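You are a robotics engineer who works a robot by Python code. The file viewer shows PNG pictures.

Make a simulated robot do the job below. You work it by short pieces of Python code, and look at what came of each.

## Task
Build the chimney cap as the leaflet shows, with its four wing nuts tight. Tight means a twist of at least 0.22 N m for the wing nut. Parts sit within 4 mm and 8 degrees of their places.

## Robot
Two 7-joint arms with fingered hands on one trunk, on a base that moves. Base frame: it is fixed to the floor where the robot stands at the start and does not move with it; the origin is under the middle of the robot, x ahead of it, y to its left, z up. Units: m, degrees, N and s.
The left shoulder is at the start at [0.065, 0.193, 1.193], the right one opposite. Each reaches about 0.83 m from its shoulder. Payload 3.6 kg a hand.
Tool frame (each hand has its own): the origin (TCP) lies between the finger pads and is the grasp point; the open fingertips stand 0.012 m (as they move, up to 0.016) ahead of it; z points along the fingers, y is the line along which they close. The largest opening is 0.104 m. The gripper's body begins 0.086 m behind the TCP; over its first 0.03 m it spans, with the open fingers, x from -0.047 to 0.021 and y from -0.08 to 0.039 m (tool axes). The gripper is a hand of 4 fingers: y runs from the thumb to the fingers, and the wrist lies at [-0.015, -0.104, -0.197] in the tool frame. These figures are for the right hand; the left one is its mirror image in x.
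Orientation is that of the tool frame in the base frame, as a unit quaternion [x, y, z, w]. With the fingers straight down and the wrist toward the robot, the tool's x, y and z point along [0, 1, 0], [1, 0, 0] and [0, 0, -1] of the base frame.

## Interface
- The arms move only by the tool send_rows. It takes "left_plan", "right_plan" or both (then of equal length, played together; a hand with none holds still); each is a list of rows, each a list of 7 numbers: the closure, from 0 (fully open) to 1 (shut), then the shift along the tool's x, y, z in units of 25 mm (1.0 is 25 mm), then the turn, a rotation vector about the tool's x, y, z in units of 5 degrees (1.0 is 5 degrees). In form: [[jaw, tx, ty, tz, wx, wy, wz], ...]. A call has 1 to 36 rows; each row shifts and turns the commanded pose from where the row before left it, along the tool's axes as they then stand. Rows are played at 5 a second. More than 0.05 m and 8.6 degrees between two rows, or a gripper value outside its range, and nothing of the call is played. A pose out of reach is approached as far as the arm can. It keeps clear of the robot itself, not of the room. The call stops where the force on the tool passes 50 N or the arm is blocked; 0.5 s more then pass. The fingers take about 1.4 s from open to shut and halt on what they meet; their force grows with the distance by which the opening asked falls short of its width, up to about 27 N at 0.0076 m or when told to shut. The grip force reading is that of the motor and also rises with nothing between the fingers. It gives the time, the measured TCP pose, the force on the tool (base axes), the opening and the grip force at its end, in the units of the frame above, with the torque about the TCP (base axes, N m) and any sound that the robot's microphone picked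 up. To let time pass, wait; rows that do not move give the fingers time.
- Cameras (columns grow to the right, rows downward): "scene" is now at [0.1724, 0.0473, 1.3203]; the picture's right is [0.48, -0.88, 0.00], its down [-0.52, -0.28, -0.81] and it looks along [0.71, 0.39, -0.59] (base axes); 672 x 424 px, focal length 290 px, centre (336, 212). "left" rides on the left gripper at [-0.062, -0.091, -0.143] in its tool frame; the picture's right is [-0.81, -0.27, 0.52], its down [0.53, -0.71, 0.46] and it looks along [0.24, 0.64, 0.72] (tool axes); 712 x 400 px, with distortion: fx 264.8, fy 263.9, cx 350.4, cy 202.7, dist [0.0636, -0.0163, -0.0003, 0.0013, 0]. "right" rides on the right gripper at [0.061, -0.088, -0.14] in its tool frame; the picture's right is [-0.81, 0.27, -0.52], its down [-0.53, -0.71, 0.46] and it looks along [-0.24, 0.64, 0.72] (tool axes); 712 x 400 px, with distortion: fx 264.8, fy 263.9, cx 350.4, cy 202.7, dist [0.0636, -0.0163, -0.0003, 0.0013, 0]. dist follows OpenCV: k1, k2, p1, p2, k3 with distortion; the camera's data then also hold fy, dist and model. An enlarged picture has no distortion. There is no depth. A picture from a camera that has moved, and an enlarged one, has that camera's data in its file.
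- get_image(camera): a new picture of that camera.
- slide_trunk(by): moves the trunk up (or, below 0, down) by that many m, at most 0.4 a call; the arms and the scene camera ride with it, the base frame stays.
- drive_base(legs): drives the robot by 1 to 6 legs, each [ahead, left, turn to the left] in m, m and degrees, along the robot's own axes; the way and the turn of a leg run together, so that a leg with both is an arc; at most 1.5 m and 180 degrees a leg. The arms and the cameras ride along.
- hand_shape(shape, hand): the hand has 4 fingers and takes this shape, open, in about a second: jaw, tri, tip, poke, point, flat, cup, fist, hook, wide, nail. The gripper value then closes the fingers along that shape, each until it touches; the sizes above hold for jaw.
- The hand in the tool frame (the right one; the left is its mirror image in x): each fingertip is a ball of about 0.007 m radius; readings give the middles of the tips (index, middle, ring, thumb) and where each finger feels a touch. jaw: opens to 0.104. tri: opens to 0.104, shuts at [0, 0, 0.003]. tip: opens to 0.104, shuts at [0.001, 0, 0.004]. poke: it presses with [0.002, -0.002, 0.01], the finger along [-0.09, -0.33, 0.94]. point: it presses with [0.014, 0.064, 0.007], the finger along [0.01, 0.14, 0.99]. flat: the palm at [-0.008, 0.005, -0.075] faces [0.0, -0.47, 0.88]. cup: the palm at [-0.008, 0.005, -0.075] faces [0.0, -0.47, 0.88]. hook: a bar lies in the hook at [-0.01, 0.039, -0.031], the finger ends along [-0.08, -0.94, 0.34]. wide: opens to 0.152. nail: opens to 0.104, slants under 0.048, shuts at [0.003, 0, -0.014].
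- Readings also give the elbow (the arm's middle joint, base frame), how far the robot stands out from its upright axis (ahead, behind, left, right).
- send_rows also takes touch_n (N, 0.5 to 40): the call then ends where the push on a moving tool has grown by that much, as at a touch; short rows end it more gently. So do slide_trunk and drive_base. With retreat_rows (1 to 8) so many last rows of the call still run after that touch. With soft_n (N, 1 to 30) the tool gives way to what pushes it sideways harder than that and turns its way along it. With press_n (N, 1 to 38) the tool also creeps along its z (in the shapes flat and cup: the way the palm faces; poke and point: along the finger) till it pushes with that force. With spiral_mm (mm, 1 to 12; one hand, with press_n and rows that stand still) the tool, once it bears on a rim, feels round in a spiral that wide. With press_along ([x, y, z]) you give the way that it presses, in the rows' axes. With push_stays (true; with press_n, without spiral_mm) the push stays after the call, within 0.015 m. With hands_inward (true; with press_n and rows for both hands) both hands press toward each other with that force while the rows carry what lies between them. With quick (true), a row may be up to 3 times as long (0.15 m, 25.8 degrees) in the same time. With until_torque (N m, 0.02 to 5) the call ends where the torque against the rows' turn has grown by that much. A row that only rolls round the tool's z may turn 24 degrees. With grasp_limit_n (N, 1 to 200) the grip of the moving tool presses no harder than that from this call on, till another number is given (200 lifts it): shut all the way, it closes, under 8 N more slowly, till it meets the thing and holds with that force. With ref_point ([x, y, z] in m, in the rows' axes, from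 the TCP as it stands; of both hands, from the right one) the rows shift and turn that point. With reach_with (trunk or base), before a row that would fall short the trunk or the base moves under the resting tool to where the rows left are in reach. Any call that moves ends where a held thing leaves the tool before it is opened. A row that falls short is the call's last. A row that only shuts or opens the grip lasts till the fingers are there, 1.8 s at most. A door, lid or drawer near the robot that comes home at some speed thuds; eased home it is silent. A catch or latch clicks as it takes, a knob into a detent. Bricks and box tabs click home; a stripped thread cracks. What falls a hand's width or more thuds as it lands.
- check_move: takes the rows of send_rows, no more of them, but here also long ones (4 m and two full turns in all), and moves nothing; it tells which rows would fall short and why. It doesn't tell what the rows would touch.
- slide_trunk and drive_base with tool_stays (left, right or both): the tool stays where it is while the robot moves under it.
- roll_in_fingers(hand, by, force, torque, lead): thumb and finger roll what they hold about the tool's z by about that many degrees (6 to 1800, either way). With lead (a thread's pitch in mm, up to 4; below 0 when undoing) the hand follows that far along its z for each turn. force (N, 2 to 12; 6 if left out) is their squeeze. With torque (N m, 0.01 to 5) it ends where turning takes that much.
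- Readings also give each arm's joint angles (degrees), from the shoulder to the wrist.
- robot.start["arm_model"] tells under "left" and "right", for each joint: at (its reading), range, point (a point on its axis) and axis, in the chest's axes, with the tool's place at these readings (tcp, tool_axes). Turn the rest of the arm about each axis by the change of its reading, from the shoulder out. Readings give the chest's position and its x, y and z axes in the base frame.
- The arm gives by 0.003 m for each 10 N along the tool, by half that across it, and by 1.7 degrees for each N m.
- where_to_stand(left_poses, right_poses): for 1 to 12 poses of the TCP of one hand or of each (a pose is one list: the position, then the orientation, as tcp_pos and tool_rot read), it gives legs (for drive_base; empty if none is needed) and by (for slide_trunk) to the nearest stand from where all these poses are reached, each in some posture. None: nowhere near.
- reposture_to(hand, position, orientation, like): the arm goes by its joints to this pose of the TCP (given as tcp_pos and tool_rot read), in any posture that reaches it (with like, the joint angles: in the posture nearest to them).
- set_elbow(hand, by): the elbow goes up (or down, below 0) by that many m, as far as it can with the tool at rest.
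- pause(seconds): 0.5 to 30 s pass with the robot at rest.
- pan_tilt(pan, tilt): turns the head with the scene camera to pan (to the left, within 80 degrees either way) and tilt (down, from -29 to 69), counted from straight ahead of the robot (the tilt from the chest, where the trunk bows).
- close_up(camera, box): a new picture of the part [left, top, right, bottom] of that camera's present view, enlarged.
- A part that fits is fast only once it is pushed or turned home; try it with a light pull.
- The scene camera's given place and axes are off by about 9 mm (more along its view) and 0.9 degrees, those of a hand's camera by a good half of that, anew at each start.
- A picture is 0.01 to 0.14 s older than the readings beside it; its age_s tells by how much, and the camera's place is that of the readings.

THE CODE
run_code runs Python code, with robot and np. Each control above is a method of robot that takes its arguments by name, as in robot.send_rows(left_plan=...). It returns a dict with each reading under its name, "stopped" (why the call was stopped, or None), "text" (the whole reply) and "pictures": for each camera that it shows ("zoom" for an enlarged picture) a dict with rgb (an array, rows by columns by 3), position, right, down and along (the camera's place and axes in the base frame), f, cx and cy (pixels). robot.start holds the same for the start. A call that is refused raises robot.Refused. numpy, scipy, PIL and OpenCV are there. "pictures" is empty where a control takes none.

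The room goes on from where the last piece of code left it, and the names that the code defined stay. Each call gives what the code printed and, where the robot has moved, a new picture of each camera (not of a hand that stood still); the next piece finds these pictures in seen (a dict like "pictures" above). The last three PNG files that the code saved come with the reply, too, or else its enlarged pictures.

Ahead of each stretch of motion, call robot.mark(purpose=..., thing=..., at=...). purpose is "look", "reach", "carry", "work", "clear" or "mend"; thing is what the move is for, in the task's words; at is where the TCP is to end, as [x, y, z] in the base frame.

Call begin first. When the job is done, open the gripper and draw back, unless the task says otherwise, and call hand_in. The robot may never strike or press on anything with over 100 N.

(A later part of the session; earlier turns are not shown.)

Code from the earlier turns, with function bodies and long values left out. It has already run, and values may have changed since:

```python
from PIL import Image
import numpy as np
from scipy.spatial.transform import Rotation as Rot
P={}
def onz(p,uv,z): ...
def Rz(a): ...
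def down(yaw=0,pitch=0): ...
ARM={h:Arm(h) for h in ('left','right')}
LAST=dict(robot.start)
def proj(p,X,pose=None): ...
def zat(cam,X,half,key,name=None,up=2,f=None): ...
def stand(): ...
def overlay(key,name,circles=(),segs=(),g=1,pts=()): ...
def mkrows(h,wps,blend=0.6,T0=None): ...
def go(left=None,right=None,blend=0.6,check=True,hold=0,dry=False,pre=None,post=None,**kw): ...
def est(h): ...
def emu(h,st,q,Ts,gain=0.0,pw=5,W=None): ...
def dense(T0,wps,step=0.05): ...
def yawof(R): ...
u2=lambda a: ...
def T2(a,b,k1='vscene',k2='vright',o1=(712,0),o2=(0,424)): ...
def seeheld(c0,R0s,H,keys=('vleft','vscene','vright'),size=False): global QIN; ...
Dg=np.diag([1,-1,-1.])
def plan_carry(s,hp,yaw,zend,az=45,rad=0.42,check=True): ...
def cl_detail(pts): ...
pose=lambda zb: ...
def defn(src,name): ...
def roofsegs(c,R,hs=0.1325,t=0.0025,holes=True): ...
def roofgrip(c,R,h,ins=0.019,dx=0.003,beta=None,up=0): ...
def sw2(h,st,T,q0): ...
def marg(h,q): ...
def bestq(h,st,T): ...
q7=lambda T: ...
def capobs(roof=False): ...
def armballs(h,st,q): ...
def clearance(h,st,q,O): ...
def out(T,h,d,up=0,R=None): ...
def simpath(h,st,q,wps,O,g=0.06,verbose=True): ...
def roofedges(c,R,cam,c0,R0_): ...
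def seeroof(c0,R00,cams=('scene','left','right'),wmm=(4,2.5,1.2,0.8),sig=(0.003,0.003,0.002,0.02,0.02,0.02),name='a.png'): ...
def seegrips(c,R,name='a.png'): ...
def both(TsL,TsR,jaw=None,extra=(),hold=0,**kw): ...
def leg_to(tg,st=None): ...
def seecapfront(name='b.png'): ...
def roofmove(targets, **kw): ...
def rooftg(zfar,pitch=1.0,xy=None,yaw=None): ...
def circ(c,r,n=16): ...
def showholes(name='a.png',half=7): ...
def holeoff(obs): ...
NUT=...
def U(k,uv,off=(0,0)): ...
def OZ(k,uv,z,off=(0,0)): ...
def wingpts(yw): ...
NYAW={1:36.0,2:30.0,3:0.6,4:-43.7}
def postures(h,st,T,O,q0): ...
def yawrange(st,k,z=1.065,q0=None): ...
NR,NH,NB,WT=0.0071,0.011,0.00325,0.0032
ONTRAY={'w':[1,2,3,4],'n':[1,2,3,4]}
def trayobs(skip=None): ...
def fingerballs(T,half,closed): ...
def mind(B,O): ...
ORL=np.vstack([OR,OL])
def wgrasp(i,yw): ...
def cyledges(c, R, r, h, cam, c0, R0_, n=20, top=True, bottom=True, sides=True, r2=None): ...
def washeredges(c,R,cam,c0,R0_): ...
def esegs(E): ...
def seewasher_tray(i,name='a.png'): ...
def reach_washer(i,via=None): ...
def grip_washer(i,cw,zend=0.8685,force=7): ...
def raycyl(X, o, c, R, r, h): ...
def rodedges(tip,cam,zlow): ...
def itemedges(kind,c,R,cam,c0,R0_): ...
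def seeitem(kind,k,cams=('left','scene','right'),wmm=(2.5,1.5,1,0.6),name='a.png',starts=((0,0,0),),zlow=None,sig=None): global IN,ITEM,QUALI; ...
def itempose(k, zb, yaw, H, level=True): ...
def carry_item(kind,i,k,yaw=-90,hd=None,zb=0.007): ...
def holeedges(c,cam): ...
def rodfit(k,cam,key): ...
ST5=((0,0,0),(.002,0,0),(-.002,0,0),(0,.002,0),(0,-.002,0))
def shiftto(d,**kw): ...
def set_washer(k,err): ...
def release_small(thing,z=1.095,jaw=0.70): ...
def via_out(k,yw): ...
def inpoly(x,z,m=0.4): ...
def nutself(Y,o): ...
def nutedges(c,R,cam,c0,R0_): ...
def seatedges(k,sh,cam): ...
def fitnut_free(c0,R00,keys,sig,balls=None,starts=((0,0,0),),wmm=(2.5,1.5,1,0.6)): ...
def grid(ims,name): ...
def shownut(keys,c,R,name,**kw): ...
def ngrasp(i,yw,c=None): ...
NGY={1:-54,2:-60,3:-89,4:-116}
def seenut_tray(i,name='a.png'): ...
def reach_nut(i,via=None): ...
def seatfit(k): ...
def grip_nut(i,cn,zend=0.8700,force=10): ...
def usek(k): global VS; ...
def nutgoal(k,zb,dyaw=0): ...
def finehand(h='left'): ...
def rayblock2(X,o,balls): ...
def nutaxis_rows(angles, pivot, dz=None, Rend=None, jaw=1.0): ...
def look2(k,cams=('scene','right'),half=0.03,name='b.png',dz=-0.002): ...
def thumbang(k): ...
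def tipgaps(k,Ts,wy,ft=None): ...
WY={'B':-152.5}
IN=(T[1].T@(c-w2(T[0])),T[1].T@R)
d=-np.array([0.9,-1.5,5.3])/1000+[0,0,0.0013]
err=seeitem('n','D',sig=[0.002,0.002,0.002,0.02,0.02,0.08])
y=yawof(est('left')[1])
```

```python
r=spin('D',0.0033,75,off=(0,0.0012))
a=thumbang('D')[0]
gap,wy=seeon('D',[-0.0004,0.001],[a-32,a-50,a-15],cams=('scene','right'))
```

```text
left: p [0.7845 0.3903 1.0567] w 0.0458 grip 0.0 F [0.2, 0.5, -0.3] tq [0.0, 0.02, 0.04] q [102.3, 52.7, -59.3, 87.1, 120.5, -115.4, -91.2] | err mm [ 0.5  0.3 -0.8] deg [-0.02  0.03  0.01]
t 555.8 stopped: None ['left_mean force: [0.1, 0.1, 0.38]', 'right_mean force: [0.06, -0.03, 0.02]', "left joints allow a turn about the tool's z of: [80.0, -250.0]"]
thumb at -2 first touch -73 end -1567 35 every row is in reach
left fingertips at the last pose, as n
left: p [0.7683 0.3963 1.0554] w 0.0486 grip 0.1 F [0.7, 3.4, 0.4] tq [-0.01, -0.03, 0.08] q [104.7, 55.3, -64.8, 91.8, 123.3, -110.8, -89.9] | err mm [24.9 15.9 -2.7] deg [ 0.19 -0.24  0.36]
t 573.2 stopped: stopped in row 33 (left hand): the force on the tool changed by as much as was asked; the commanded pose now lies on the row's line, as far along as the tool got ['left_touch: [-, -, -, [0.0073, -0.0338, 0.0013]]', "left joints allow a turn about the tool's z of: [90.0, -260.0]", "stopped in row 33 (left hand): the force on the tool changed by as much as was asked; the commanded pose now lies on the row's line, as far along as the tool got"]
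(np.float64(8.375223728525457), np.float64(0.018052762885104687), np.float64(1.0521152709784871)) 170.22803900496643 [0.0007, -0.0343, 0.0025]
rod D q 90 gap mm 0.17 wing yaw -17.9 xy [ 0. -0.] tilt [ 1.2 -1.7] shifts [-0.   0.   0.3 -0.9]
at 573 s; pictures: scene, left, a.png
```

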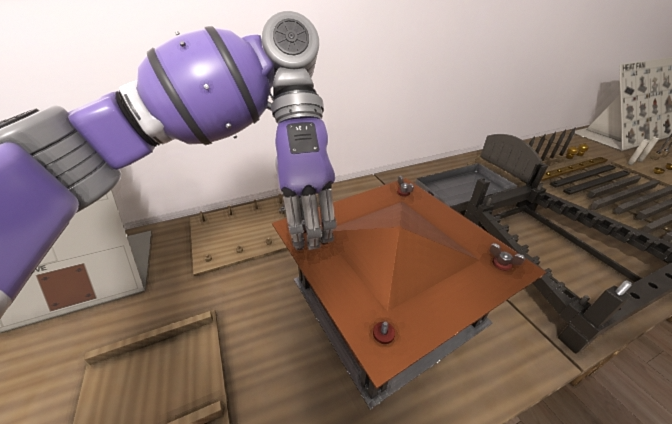

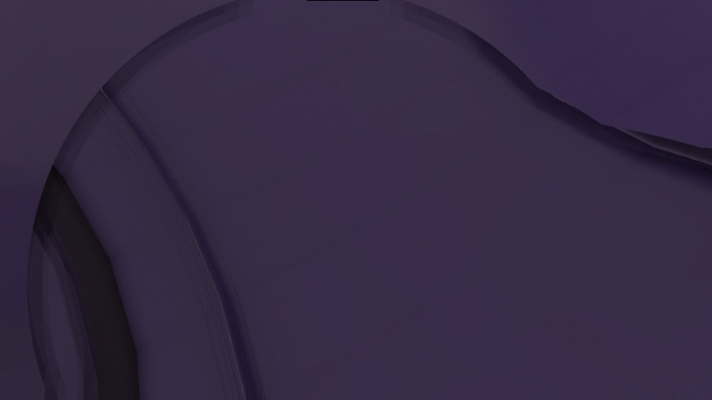

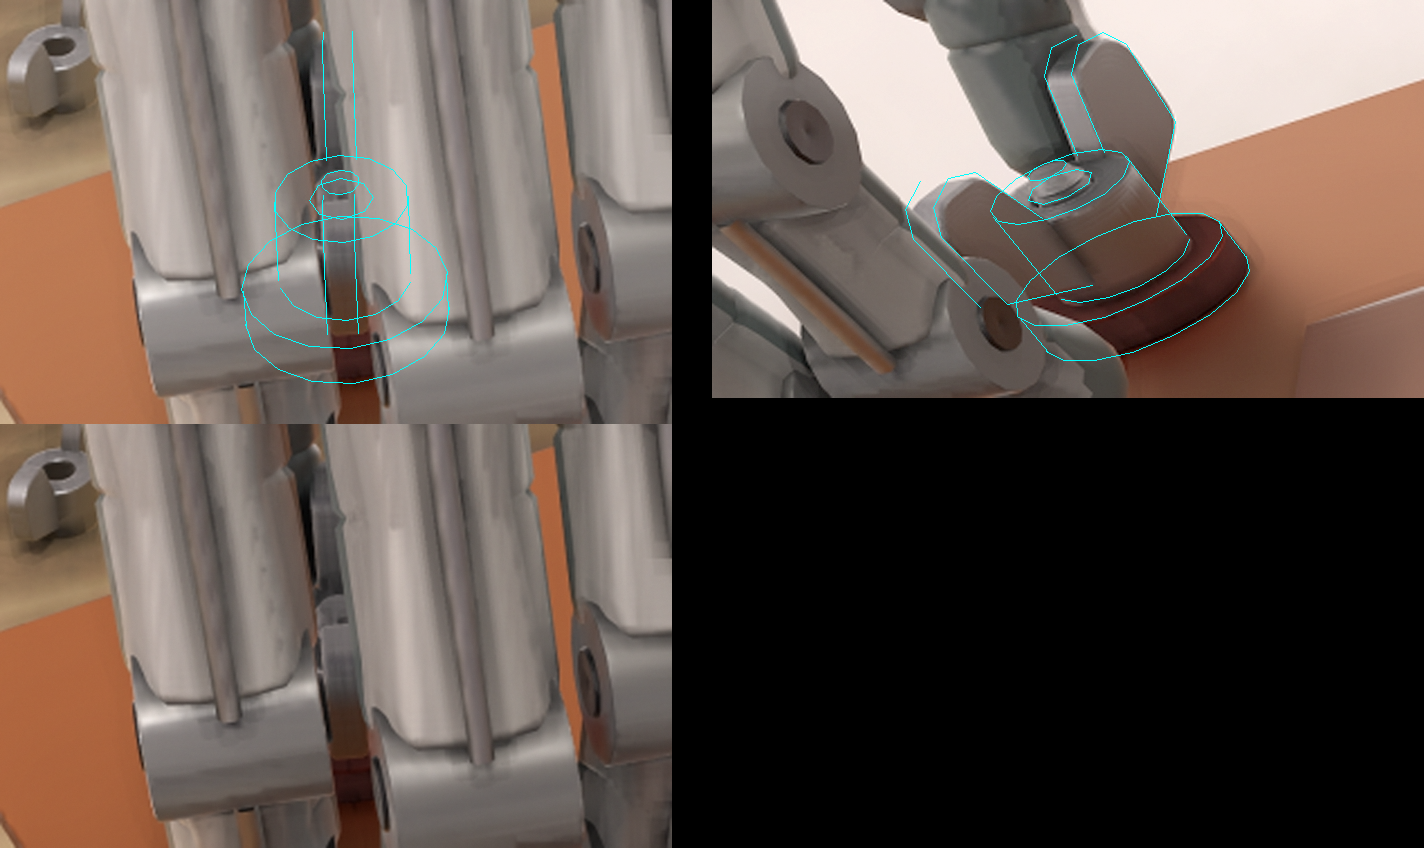

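```python
WY['D']=wy
r=leave('D',wy)
q=np.radians(LAST['left_joint angles'])
for yw in (-100,-104,-108,-112,-116,-122):
    G=ngrasp(4,yw);w=via_out('D',yw)+[(G[0]+[-0.01,0,0.16],G[1]),(G[0]+[0,0,0.026],G[1]),G]
    o=emu('left',stand(),q,dense(est('left'),[x[:2] for x in w]),0.06)
    print(yw,np.degrees(o[-1][0]).round(),[np.round(v,4) for v in o[-1][1:]],round(min(marg('left',x[0]) for x in o)),round(min(clearance('left',stand(),x[0],ORL)[0] for x in o[1:]),3))
```

```text
left: p [0.7708 0.4013 1.0941] w 0.047 grip 0.0 F [0.0, -0.4, 0.2] tq [0.03, 0.01, 0.02] q [112.4, 55.5, -68.2, 90.5, 128.0, -113.0, -88.3] | err mm [1.1 0.5 2.1] deg [-0.2   0.04 -0.21]
t 574.4 stopped: None ["left joints allow a turn about the tool's z of: [80.0, -260.0]"]
-100 [ 93.  55. -72.  48. 116. -62. -68.] [np.float64(0.0), array([[0.4595, 0.6063, 1.1922],
       [0.5136, 0.6476, 1.1922],
       [0.6045, 0.6557, 1.1713],
       [0.8189, 0.6456, 1.1217],
       [0.9041, 0.6046, 1.1016],
       [1.0441, 0.4717, 1.0681],
       [1.0384, 0.4391, 1.0241]])] 4 0.042
-104 [ 93.  53. -72.  43. 117. -66. -74.] [np.float64(0.0), array([[0.4595, 0.6063, 1.1922],
       [0.5136, 0.6476, 1.1922],
       [0.6046, 0.652 , 1.1708],
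       [0.8183, 0.6333, 1.1207],
       [0.9052, 0.596 , 1.1008],
       [1.051 , 0.4692, 1.0681],
       [1.043 , 0.4372, 1.0241]])] 4 0.042
-108 [ 94.  51. -71.  38. 117. -70. -79.] [np.float64(0.0), array([[0.4595, 0.6063, 1.1922],
       [0.5136, 0.6476, 1.1922],
       [0.6046, 0.6477, 1.1703],
       [0.8172, 0.6189, 1.1203],
       [0.9058, 0.5858, 1.1002],
       [1.0577, 0.4663, 1.0681],
       [1.0475, 0.4349, 1.0241]])] 4 0.042
-112 [ 96.  47. -71.  31. 117. -75. -86.] [np.float64(0.0), array([[0.4595, 0.6063, 1.1922],
       [0.5136, 0.6476, 1.1922],
       [0.6044, 0.6423, 1.1702],
       [0.8151, 0.6008, 1.1209],
       [0.9054, 0.5731, 1.1004],
       [1.0641, 0.4629, 1.0681],
       [1.0518, 0.4322, 1.0242]])] 4 0.042
-116 [ 98.  43. -70.  21. 116. -80. -93.] [np.float64(0.0002), array([[0.4595, 0.6063, 1.1922],
       [0.5136, 0.6476, 1.1922],
       [0.6037, 0.6341, 1.1706],
       [0.8104, 0.5741, 1.1236],
       [0.9025, 0.5546, 1.102 ],
       [1.0702, 0.4591, 1.0681],
       [1.0557, 0.4294, 1.0242]])] 3 0.042
-122 [ 100.   37.  -69.    9.  114.  -87. -103.] [np.float64(0.0124), array([[0.4595, 0.6063, 1.1922],
       [0.5136, 0.6476, 1.1922],
       [0.604 , 0.6373, 1.1703],
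       [0.8126, 0.5844, 1.1228],
       [0.9038, 0.5601, 1.1022],
       [1.0669, 0.456 , 1.0716],
       [1.0496, 0.4278, 1.0277]])] 3 0.044
at 574 s; pictures: scene, left
```

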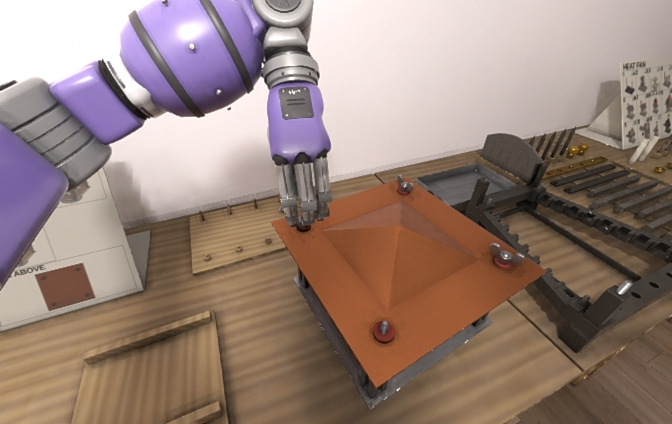

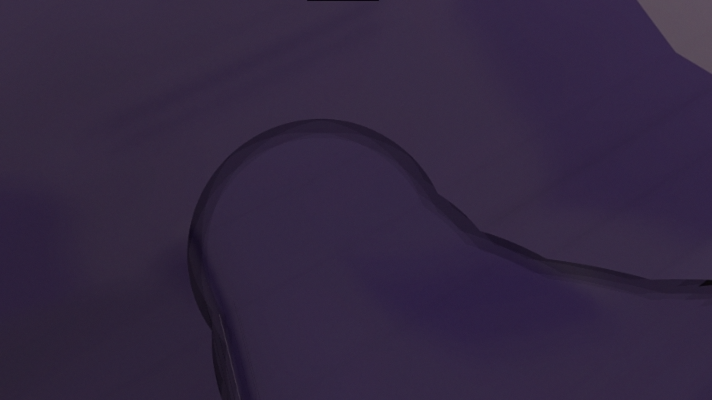

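```python
NGY[4]=-108
cn=reach_nut(4,via_out('D',NGY[4]));print(cn)
```

```text
emu margin 4 clear 0.042
left: p [1.0078 0.3727 0.8966] w 0.0316 grip 0.0 F [0.5, 0.3, 0.2] tq [0.02, 0.01, -0.01] q [93.0, 52.2, -66.2, 41.8, 112.6, -72.0, -75.8] | err mm [-3.4  1.  -0.2] deg [ 0.02  0.11 -0.06]
t 578.5 stopped: None ["left joints allow a turn about the tool's z of: [10.0, -180.0]"]
nut 4 q 7 off mm [-0.9 -1.8  0. ] yaw off 23.3
(array([1.0113, 0.37  , 0.8697]), np.float64(-20.41342007967419))
at 579 s; pictures: scene, left, a.png
```

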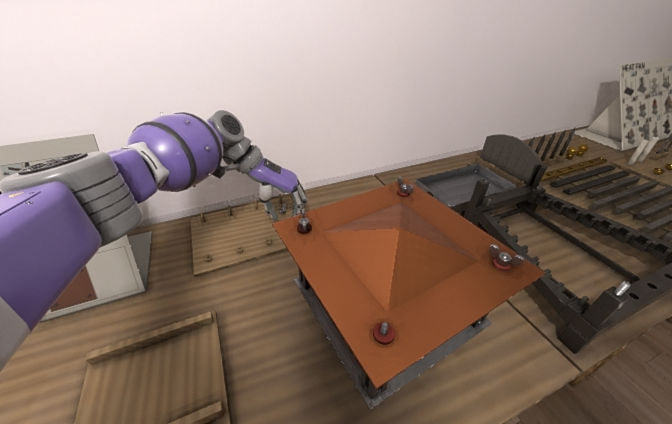

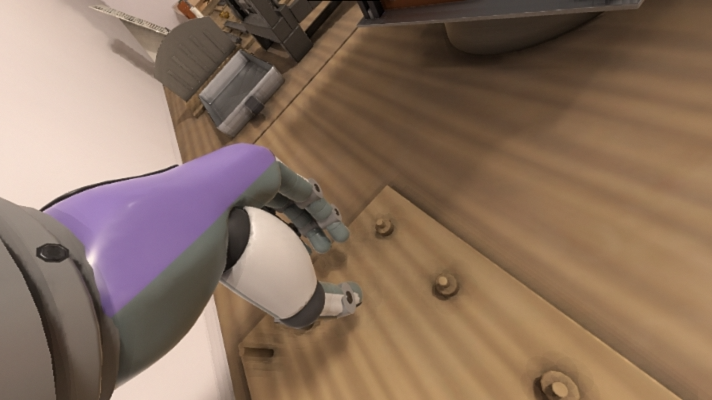

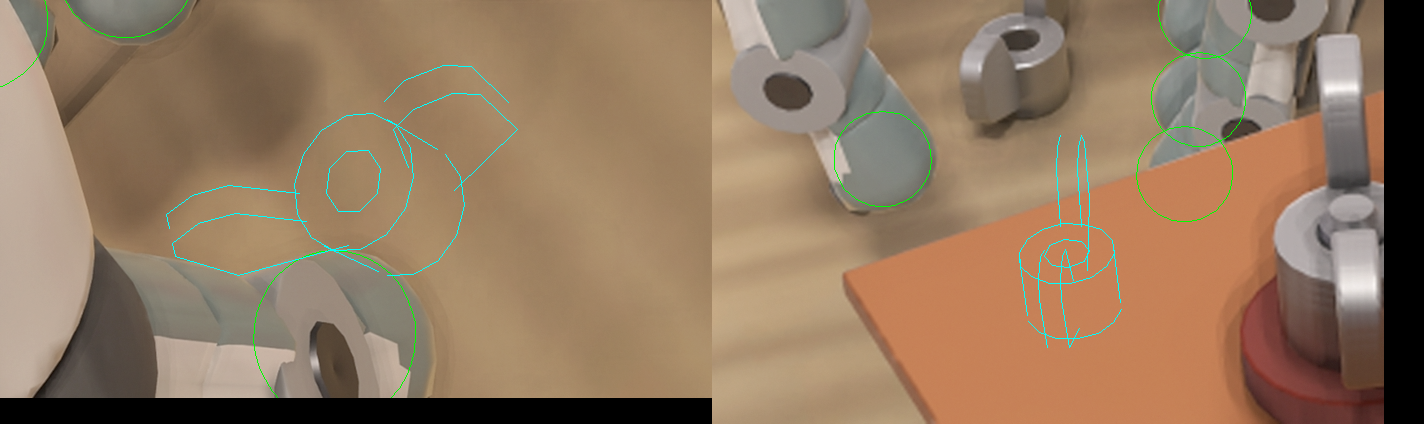

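```python
print(NUT,NYAW)
p={**P['vscene'],'up':1};c=onz(p,(1020-712,40),0.8697);print(c)
zat('scene',c+[0,0,0.004],14,'vscene')
best=None
for y in (-60,-45,-30):
    q,x,(cc,R)=fitnut_free(c,Rz(y),['vscene'],[0.003,0.003,0.0002,1e-4,1e-4,0.2],finehand(),wmm=(2.5,1.5,1,0.6));print(round(q),cc,y+np.degrees(x[5]))
    if best is None or q>best[0]: best=(q,cc,R,y+np.degrees(x[5]))
zat('left',best[1],120,'vleft')
shownut(['vleft','vscene'],best[1],best[2],'a.png')
```

```text
{1: array([1.0126, 0.55  , 0.8697]), 2: array([1.0196, 0.482 , 0.8697]), 3: array([1.0317, 0.4218, 0.8697]), 4: array([1.0123, 0.3718, 0.8697])} {1: 36.0, 2: 30.0, 3: 0.6, 4: -43.7}
[1.0664 0.3627 0.8697]
48 [1.0667 0.3628 0.8697] -48.12528818589522
68 [1.0667 0.3628 0.8697] -36.86564076776371
68 [1.0667 0.3628 0.8697] -36.886552730012454
at 579 s; pictures: a.png
```

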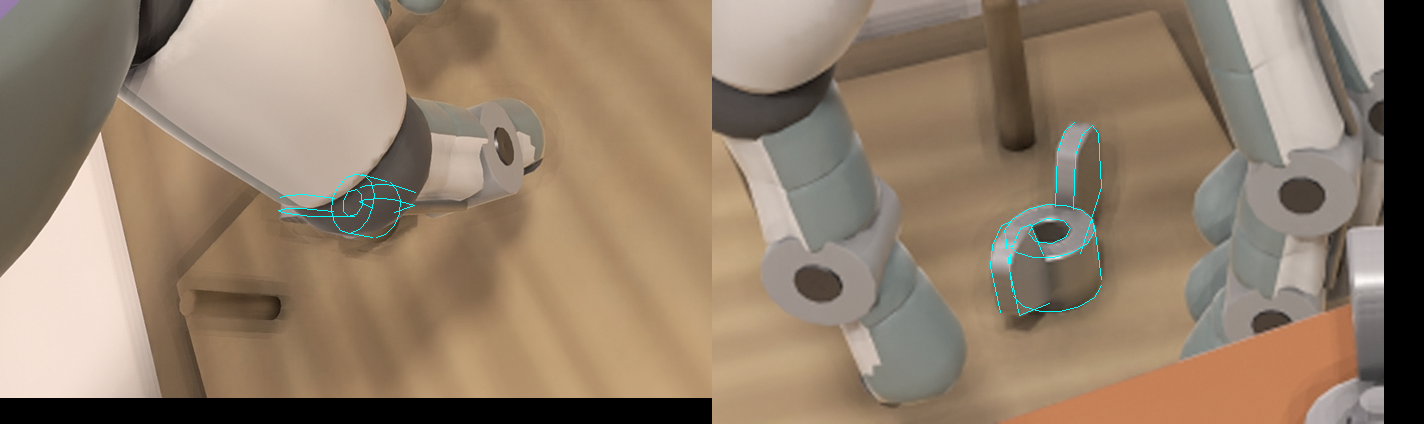

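```python
NUT[4]=best[1].copy();NYAW[4]=best[3]
def pq(G): return [*map(float,G[0]),*map(float,Rot.from_matrix(G[1]).as_quat())]
for yw in (-127,-110,53,30):
    G=ngrasp(4,yw);print(yw,robot.where_to_stand(left_poses=[pq(G),pq((G[0]+[0,0,0.05],G[1]))])['text'][:300])
print(stand(),LAST['trunk travel left (down, up)'],LAST['stands out'],LAST['right_joint angles'],est('right'))
print([ (k,P[k].get('stand')) for k in P if 'tray' in k.lower() or 'nut' in k.lower()])
```

```text
-127 legs: None
by: None
-110 legs: [[0.075, 0.0, 0.0]]
by: -0.1
53 legs: [[0.15, -0.075, 0.0]]
by: -0.1
30 legs: [[0.075, 0.0, 0.0]]
by: -0.1
(0.3213, 0.5821, -52.6) [-0.43, 0.106] [0.647, 0.26, 0.585, 0.567] [111.0, 91.0, -74.9, 116.1, -51.9, 53.3, -167.3] (array([0.3878, 0.1036, 1.126 ]), array([[ 0.3962,  0.8182,  0.4167],
       [ 0.6334, -0.5721,  0.5211],
       [ 0.6647,  0.0574, -0.7449]]))
[]
at 579 s; pictures: scene
```

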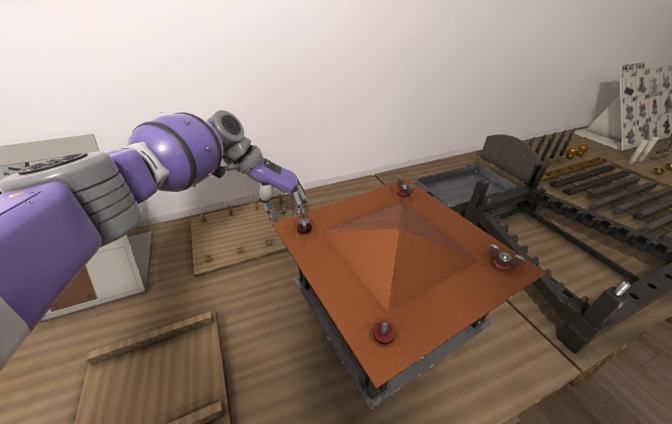

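```python
print(np.degrees(ARM['left'].lo),np.degrees(ARM['left'].hi),np.degrees(ARM['right'].lo),np.degrees(ARM['right'].hi)); print(ORL)
q=np.radians(LAST['left_joint angles']);T=est('left')
for yw in (13,25,35,45,53):
    G=ngrasp(4,yw)
    w=[(T[0]+[0,0,0.012],down(-100)),(np.r_[0.5*(T[0][:2]+G[0][:2]),0.925],down(-45)),(G[0]+[0,0,0.045],down(yw-25)),(G[0]+[0,0,0.026],G[1]),G]
    o=emu('left',stand(),q,dense(T,w),0.06)
    GA=itempose('A',0.005,-160,NH,level=False)
    w2_=[(G[0]+[0,0,0.03],G[1]),(np.r_[0.98,0.40,1.09],down(yw-50)),(np.r_[0.82,0.42,1.12],down(-90)),(GA[0]+[0.03,0.01,0.045],down(-150)),GA]
    o2=emu('left',stand(),o[-1][0],dense(G,w2_),0.06)
    print(yw,np.degrees(o[-1][0]).round(),'err',round(max(x[1] for x in o),4),'marg',round(min(marg('left',x[0]) for x in o)),'clear',round(min(clearance('left',stand(),x[0],ORL)[0] for x in o[1:]),3),'| back',np.degrees(o2[-1][0]).round(),round(max(x[1] for x in o2),4),round(min(marg('left',x[0]) for x in o2)),round(min(clearance('left',stand(),x[0],ORL)[0] for x in o2[:-2]),3))
```

```text
[ -66.  -23. -147.    2. -164. -115. -172.] [170. 147. 147. 144. 164. 115. 172.] [ -66.  -23. -147.    2. -164. -115. -172.] [170. 147. 147. 144. 164. 115. 172.]
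[[0.5951 0.3617 1.0545 0.003 ]
 [0.5951 0.3617 1.0445 0.003 ]
 [0.5951 0.3617 1.0214 0.017 ]
 ...
 [1.09   0.76   1.11   0.003 ]
 [1.09   0.8    1.11   0.003 ]
 [1.09   0.86   1.11   0.003 ]]
13 [ 97.  47. -80.  59.  43. -75.  86.] err 0.0002 marg 37 clear 0.045 | back [109.  54. -66. 125. 119. -77. -35.] 0.0001 19 0.059
25 [ 98.  42. -79.  51.  43. -81.  93.] err 0.0002 marg 31 clear 0.04 | back [109.  54. -66. 125. 119. -77. -35.] 0.0001 19 0.055
35 [ 99.  36. -79.  42.  43. -84.  98.] err 0.0002 marg 27 clear 0.036 | back [109.  54. -66. 125. 119. -77. -35.] 0.0001 19 0.052
45 [101.  28. -78.  26.  43. -85. 100.] err 0.0002 marg 24 clear 0.03 | back [109.  54. -66. 125. 119. -77. -35.] 0.0001 16 0.049
53 [103.  17. -77.   4.  42. -82.  98.] err 0.0111 marg 2 clear 0.015 | back [ 170.  -23.  147.   93.  164. -110. -119.] 1.1219 0 0.028
at 579 s; pictures: none, as the robot has not moved
```

```python
p={**P['vscene'],'up':1};peg=onz(p,(1016-712,143),0.859);print('peg',peg,'wall foot',onz(p,(920-712,22),0.851),onz(p,(1100-712,2),0.851))
zat('scene',peg+[0,0,0.015],30,'vscene')
overlay({**P['vscene'],'up':1},'a.png',segs=[(peg,peg+[0,0,0.05])],pts=[peg+[0,0,z] for z in (0.02,0.03,0.04,0.05)])
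O=np.array(ORL);m=(O[:,0]>0.95)&(O[:,1]<0.6);print(O[m].round(3))
f0=robot.start['pictures']['scene'];f0=dict(f0);f0.update(cam='scene',stand=0,up=1);print(proj(f0,NUT[4]),proj(f0,[1.0123,0.3718,0.8697]))
u=proj(f0,NUT[4]);im=Image.fromarray(f0['rgb']).crop((int(u[0])-60,int(u[1])-35,int(u[0])+60,int(u[1])+35)).resize((720,420),Image.LANCZOS);im.save('b.png')
```

```text
peg [1.1072 0.359  0.859 ] wall foot [1.1608 0.3636 0.851 ] [1.1546 0.3324 0.851 ]
[]
[377.4841 160.9877] [368.9254 166.5891]
at 579 s; pictures: a.png, b.png
```

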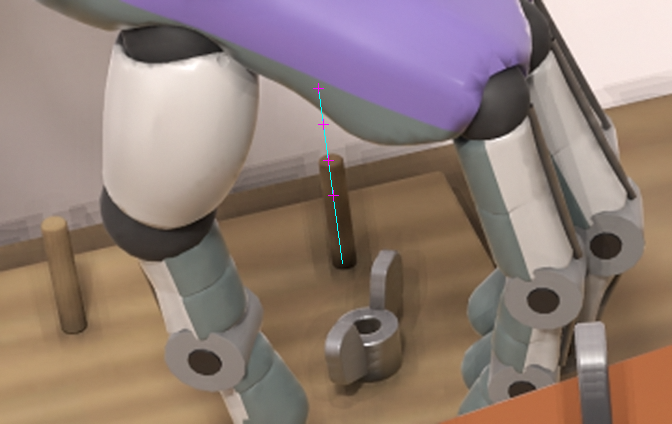

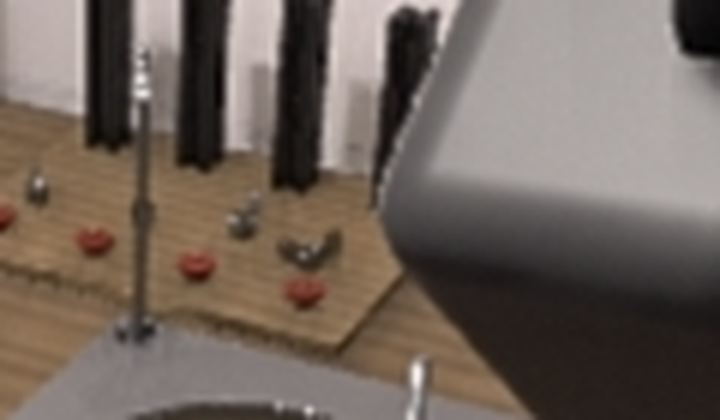

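```python
NGY[4]=38;G=ngrasp(4,38)
robot.mark(purpose='reach',thing='wing nut',at=G[0].tolist())
w=[(np.array([1.012,0.372,0.914]),down(-90),0.9),(np.array([1.035,0.368,0.92]),down(-35),0.98),(np.array([1.063,0.364,0.913]),down(24),0.98),(G[0]+[0,0,0.026],G[1],0.6)]
r=go(left=w)
if r and not r['stopped']: cn=seenut_tray(4);print(cn)
```

```text
left: p [1.0693 0.3617 0.8957] w 0.0316 grip 0.0 F [0.7, -0.2, -0.1] tq [0.0, 0.01, -0.01] q [102.0, 35.3, -81.1, 40.2, 45.1, -86.7, 99.1] | err mm [ 1.6 -0.6 -1.1] deg [-0.1  -0.21  0.05]
t 583.4 stopped: None ["left joints allow a turn about the tool's z of: [120.0, -10.0]"]
nut 4 q 70 off mm [ 1.2 -0.7  1.3] yaw off 1.4
(array([1.0679, 0.3621, 0.871 ]), np.float64(-35.422535853801136))
at 583 s; pictures: scene, left, a.png
```

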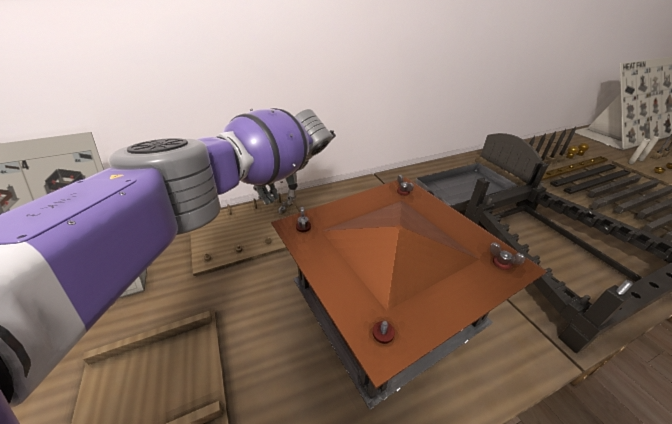

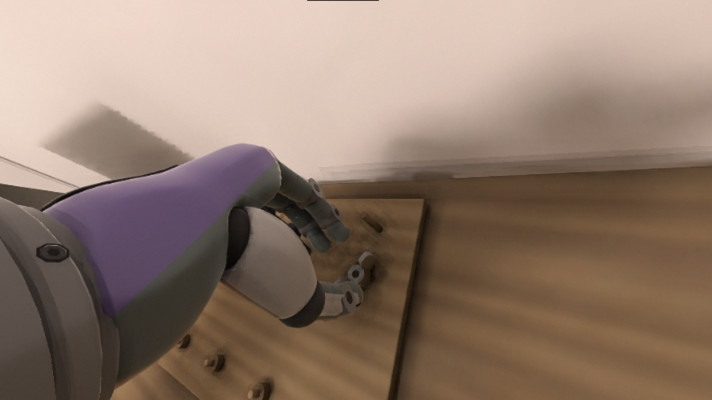

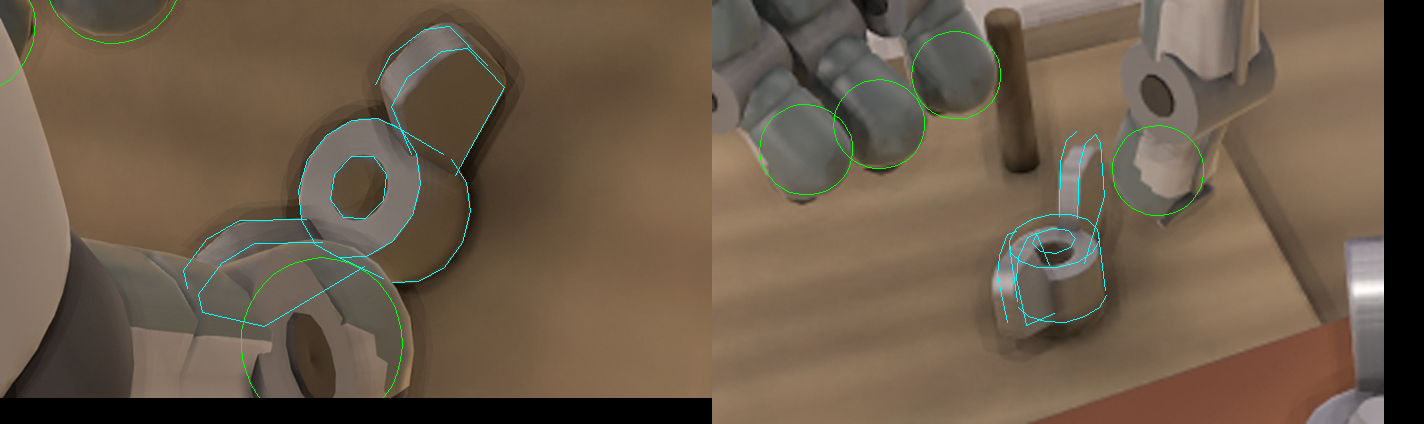

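```python
r=grip_nut(4,cn,zend=0.8695);print(LAST['left_fingertips'])
src='''
def inhand2(yos,ztop=0.870):
    global IN
    T=est('left');zat('left',T[0],48,'vleft');zat('scene',T[0],20,'vscene');best=None
    for yo in yos:
        q,x,(c,R)=fitnut_free(w2(T[0]+T[1]@[0.002,-0.0005,T[0][2]-ztop]),Rz(yo)@T[1]@Dg,['vleft'],[0.002,0.002,0.0003,0.01,0.01,0.1],finehand(),starts=((0,0,0),),wmm=(2,1.5,1,0.6))
        print(yo,round(q),(T[1].T@(c-w2(T[0]))*1000).round(1),np.degrees(Rot.from_matrix(T[1].T@R@Dg).as_rotvec()).round(1))
        if best is None or q>best[0]: best=(q,c,R)
    q,c,R=best;shownut(['vleft','vscene'],c,R,'a.png');IN=(T[1].T@(c-w2(T[0])),T[1].T@R)
'''
defn(src,'inhand2');inhand2((-8,0,8,16))
```

```text
left: p [1.0693 0.3628 0.8708] w 0.0318 grip 0.0 F [-0.3, -0.6, 0.8] tq [-0.01, -0.01, -0.01] q [100.1, 32.5, -83.4, 34.5, 46.8, -82.4, 98.8] | err mm [0.2 0.6 1.3] deg [0.05 0.1  0.05]
t 585.7 stopped: stopped in row 7 (left hand): the force on the tool changed by as much as was asked; the commanded pose now lies on the row's line, as far along as the tool got ['left_touch: [[-0.0107, 0.0239, 0.0119], -, -, -]', "left joints allow a turn about the tool's z of: [120.0, 0.0]", "stopped in row 7 (left hand): the force on the tool changed by as much as was asked; the commanded pose now lies on the row's line, as far along as the tool got"]
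left: p [1.0693 0.3626 0.8709] w 0.0067 grip 7.4 F [0.0, -0.9, 1.6] tq [-0.02, -0.04, 0.0] q [100.1, 32.5, -83.4, 34.5, 46.8, -82.4, 98.8] | err mm [0.2 0.4 1.4] deg [0.1  0.21 0.05]
t 587.4 stopped: None ['left_mean force: [0.1, 0.19, 0.59]', 'left_touch: [[-0.0039, 0.0057, 0.0043], [0.0079, 0.003, 0.0047], -, [0.0006, -0.0077, 0.0034]]', 'right_mean force: [-0.22, -0.06, -0.12]', "left joints allow a turn about the tool's z of: [120.0, 0.0]"]
[[-0.006, 0.0073, 0.0042], [0.0112, 0.0078, 0.0042], [0.027, 0.0021, -0.0006], [0.0002, -0.0122, 0.0024]]
-8 36 [ 2.  -0.7  1.9] [2.1 0.5 0.4]
0 31 [ 1.7 -0.1  1.9] [ 0.2  0.4 -9. ]
8 29 [ 2.  -0.9  1.8] [-0.1 -0.4 -8. ]
16 42 [ 2.  -1.3  1.7] [ -0.5  -0.2 -12.2]
at 587 s; pictures: scene, left, a.png
```

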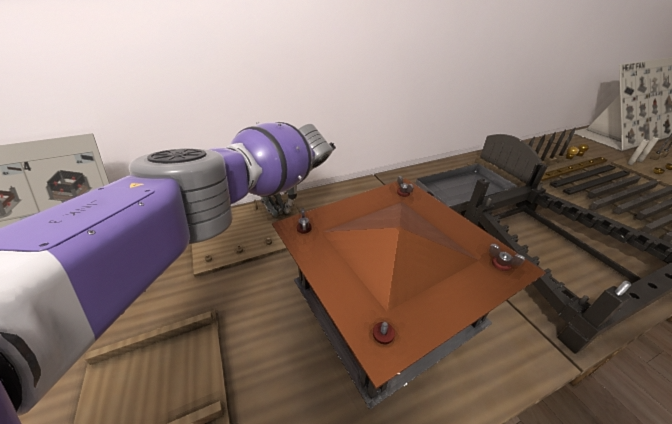

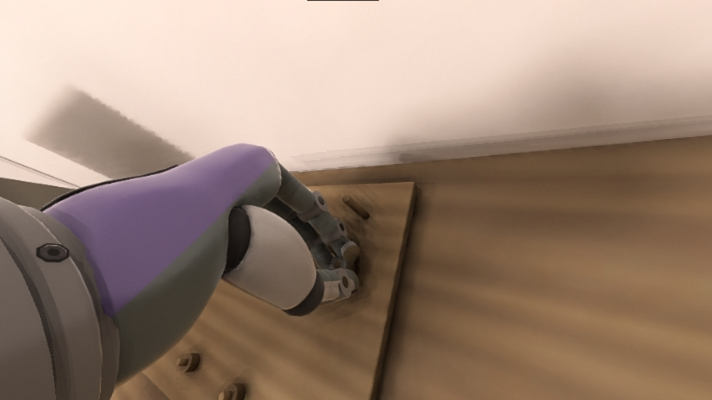

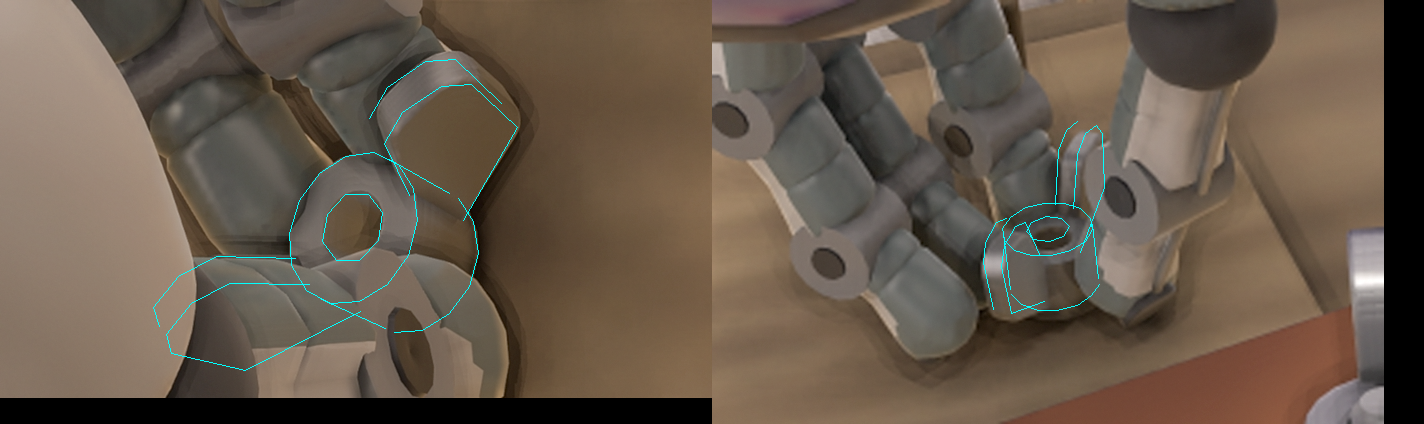

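```python
T=est('left');GA=itempose('A',0.005,-158,NH,level=False)
w=[(T[0]+[0,0,0.028],T[1],0.3),(np.r_[1.02,0.385,1.0],down(-5),0.98),(np.r_[0.93,0.41,1.105],down(-50),0.98),(np.r_[0.79,0.42,1.125],down(-100),0.98),(GA[0]+[0.02,0.008,0.042],down(-153),0.95),(GA[0],GA[1],0.35)]
q=np.radians(LAST['left_joint angles']);o=emu('left',stand(),q,dense(T,[x[:2] for x in w]),0.06)
print(round(max(x[1] for x in o),4),[round(marg('left',x[0])) for x in o],[round(float(clearance('left',stand(),x[0],ORL)[0]),3) for x in o])
print(len(mkrows('left',w)[0]))
robot.mark(purpose='carry',thing='wing nut',at=(GA[0]-[0,0,0.005]).tolist())
r=go(left=w)
if r and not r['stopped']:
    ONTRAY['n'].remove(4);usek('A');IN0=IN
    err=seeitem('n','A',cams=('left','scene'),starts=ST5,sig=[0.003,0.003,0.002,0.02,0.02,0.08])
```

```text
0.0001 [28, 26, 28, 30, 33, 34, 36, 37, 38, 37, 34, 31, 29, 27, 26, 24, 22, 21, 20, 20, 18] [0.054, 0.069, 0.082, 0.101, 0.115, 0.12, 0.119, 0.128, 0.144, 0.159, 0.136, 0.116, 0.094, 0.079, 0.074, 0.078, 0.088, 0.086, 0.069, 0.064, 0.035]
33
left: p [0.592  0.3665 1.0693] w 0.0046 grip 10.1 F [-0.3, 0.8, 0.0] tq [0.0, -0.02, 0.0] q [111.9, 55.8, -71.4, 126.7, 118.4, -72.9, -34.7] | err mm [-2.1  2.3 -2.9] deg [ 0.09 -0.06 -0.08]
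t 594.4 stopped: None ['left_touch: [[-0.0034, 0.0033, 0.0042], [0.0084, 0.0038, 0.0044], [0.0226, -0.0002, -0.0001], [0.0011, -0.0083, 0.0032]]', "left joints allow a turn about the tool's z of: [170.0, -40.0]"]
q 92 bottom centre minus tip mm [0.9 1.  3.4] tilt [-15.8   2.6] view shifts [-1.3  0.   0.2  0.3] in hand [ 1.5 -0.2  0.4] [ 13.    9.7 -10.6]
at 594 s; pictures: scene, left, a.png
```

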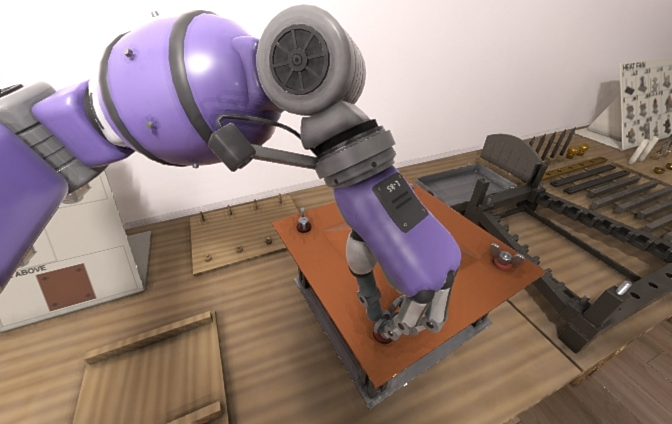

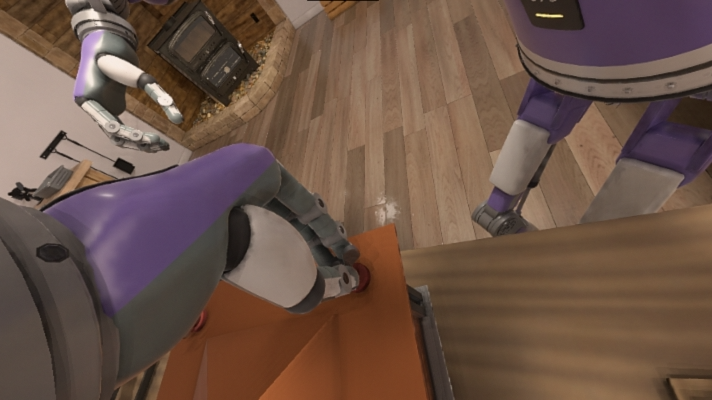

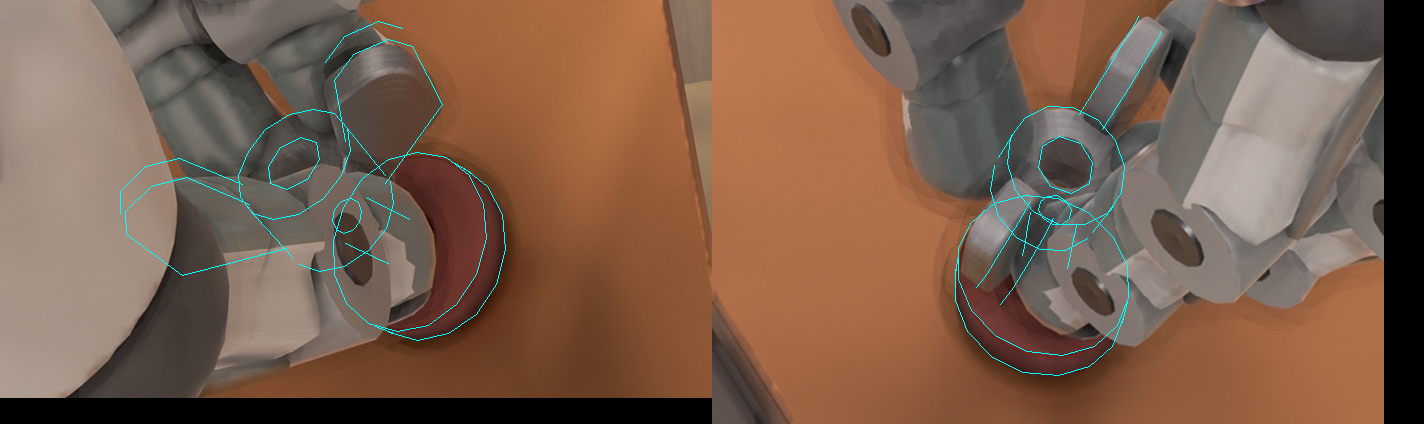

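```python
res=[]
for yo in (-14,-7,0):
  for tx in (0,6):
    IN=(np.array([0.002,-0.001,0.0012]),Rot.from_rotvec(np.radians([tx,0,yo])).as_matrix()@Dg)
    err=seeitem('n','A',cams=('left','scene'),starts=((0,0,0),),sig=[0.002,0.002,0.0015,0.008,0.008,0.05],wmm=(2,1.2,0.8,0.5));res.append((QUALI,IN,err))
b=max(res,key=lambda x:x[0]);IN=b[1]
err=seeitem('n','A',cams=('left','scene'),starts=((0,0,0),),sig=[0.002,0.002,0.0015,0.02,0.02,0.05],wmm=(1.2,1,0.8,0.5))
```

```text
q 91 bottom centre minus tip mm [-3.3  0.8  4.6] tilt [7.  6.2] view shifts [-1.4  0.1  0.2  0.3] in hand [ 1.1 -0.6 -1.1] [ -9.2   2.  -15. ]
q 82 bottom centre minus tip mm [0.9 1.1 2. ] tilt [-11.1  -2.2] view shifts [-0.3 -0.3  0.2  0.3] in hand [ 2.5 -0.7  1.6] [ 11.    3.2 -10.8]
q 107 bottom centre minus tip mm [-1.1  0.5  2.9] tilt [-3.7  4. ] view shifts [-1.3 -0.   0.2  0.3] in hand [ 1.8 -0.5  0.5] [ 1.8  5.2 -2.8]
q 105 bottom centre minus tip mm [-0.4  2.1  3. ] tilt [-5.6 -1.7] view shifts [-1.4  0.   0.2  0.3] in hand [ 1.4 -0.9  0.4] [ 5.8  0.7 -3.3]
q 106 bottom centre minus tip mm [-1.1  0.6  3. ] tilt [-3.9  4.2] view shifts [-1.3 -0.1  0.3  0.3] in hand [ 1.7 -0.5  0.4] [ 1.9  5.4 -2.7]
q 114 bottom centre minus tip mm [-1.   0.4  3.3] tilt [-5.   5.4] view shifts [-1.4 -0.   0.2  0.3] in hand [ 1.5 -0.4  0.1] [ 2.5  7.  -2.4]
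q 103 bottom centre minus tip mm [-0.6 -0.3  3.5] tilt [-6.7  9.2] view shifts [-0.6  0.3  0.2  0.3] in hand [ 1.5 -0.4  0.1] [ 2.6 11.2 -1.8]
at 594 s; pictures: a.png
```

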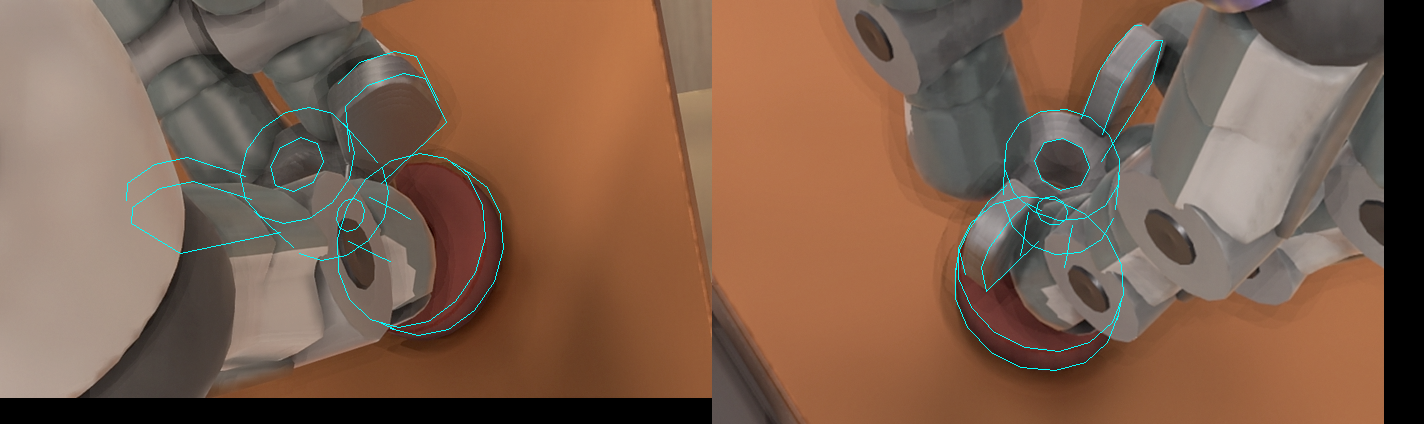

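```python
IN=(np.array([0.0017,-0.0005,0.0004]),Rot.from_rotvec(np.radians([2,3,-2.7])).as_matrix()@Dg)
r=slidedown('A',np.array([-1.3,0.8,3.0]),turns=(0,0,0,0,6,10,10,4,0))
y=yawof(est('left')[1])
gap,wy=seeon('A',[0.0033,0.0136],[y+90,y+80],cams=('scene','left'))
```

```text
left: p [0.5946 0.3667 1.0611] w 0.0043 grip 9.9 F [0.1, 0.3, -1.0] tq [0.02, -0.02, -0.03] q [108.6, 45.8, -69.9, 116.4, 125.6, -88.9, -61.3] | err mm [ 0.2  1.9 -7.8] deg [ 0.2  -0.07 -0.34]
t 597.0 stopped: None ['left_mean force: [-0.01, 0.93, 0.24]', 'left_touch: [[-0.0029, 0.0037, 0.0046], [0.0091, 0.004, 0.004], [0.0237, 0.0018, -0.0004], [0.002, -0.0079, 0.0028]]', 'right_mean force: [-0.15, 0.14, -0.11]', "left joints allow a turn about the tool's z of: [140.0, -70.0]"]
sank mm [ 2.1  1.2 -7.4] TCP z 1.0615 yaw 171.6
rod A q 57 gap mm 7.85 wing yaw 263.4 xy [0.  0.2] tilt [-6.2 -0.2] shifts [ 0.4  0.6  0.1 -0.3]
at 597 s; pictures: scene, left, a.png
```

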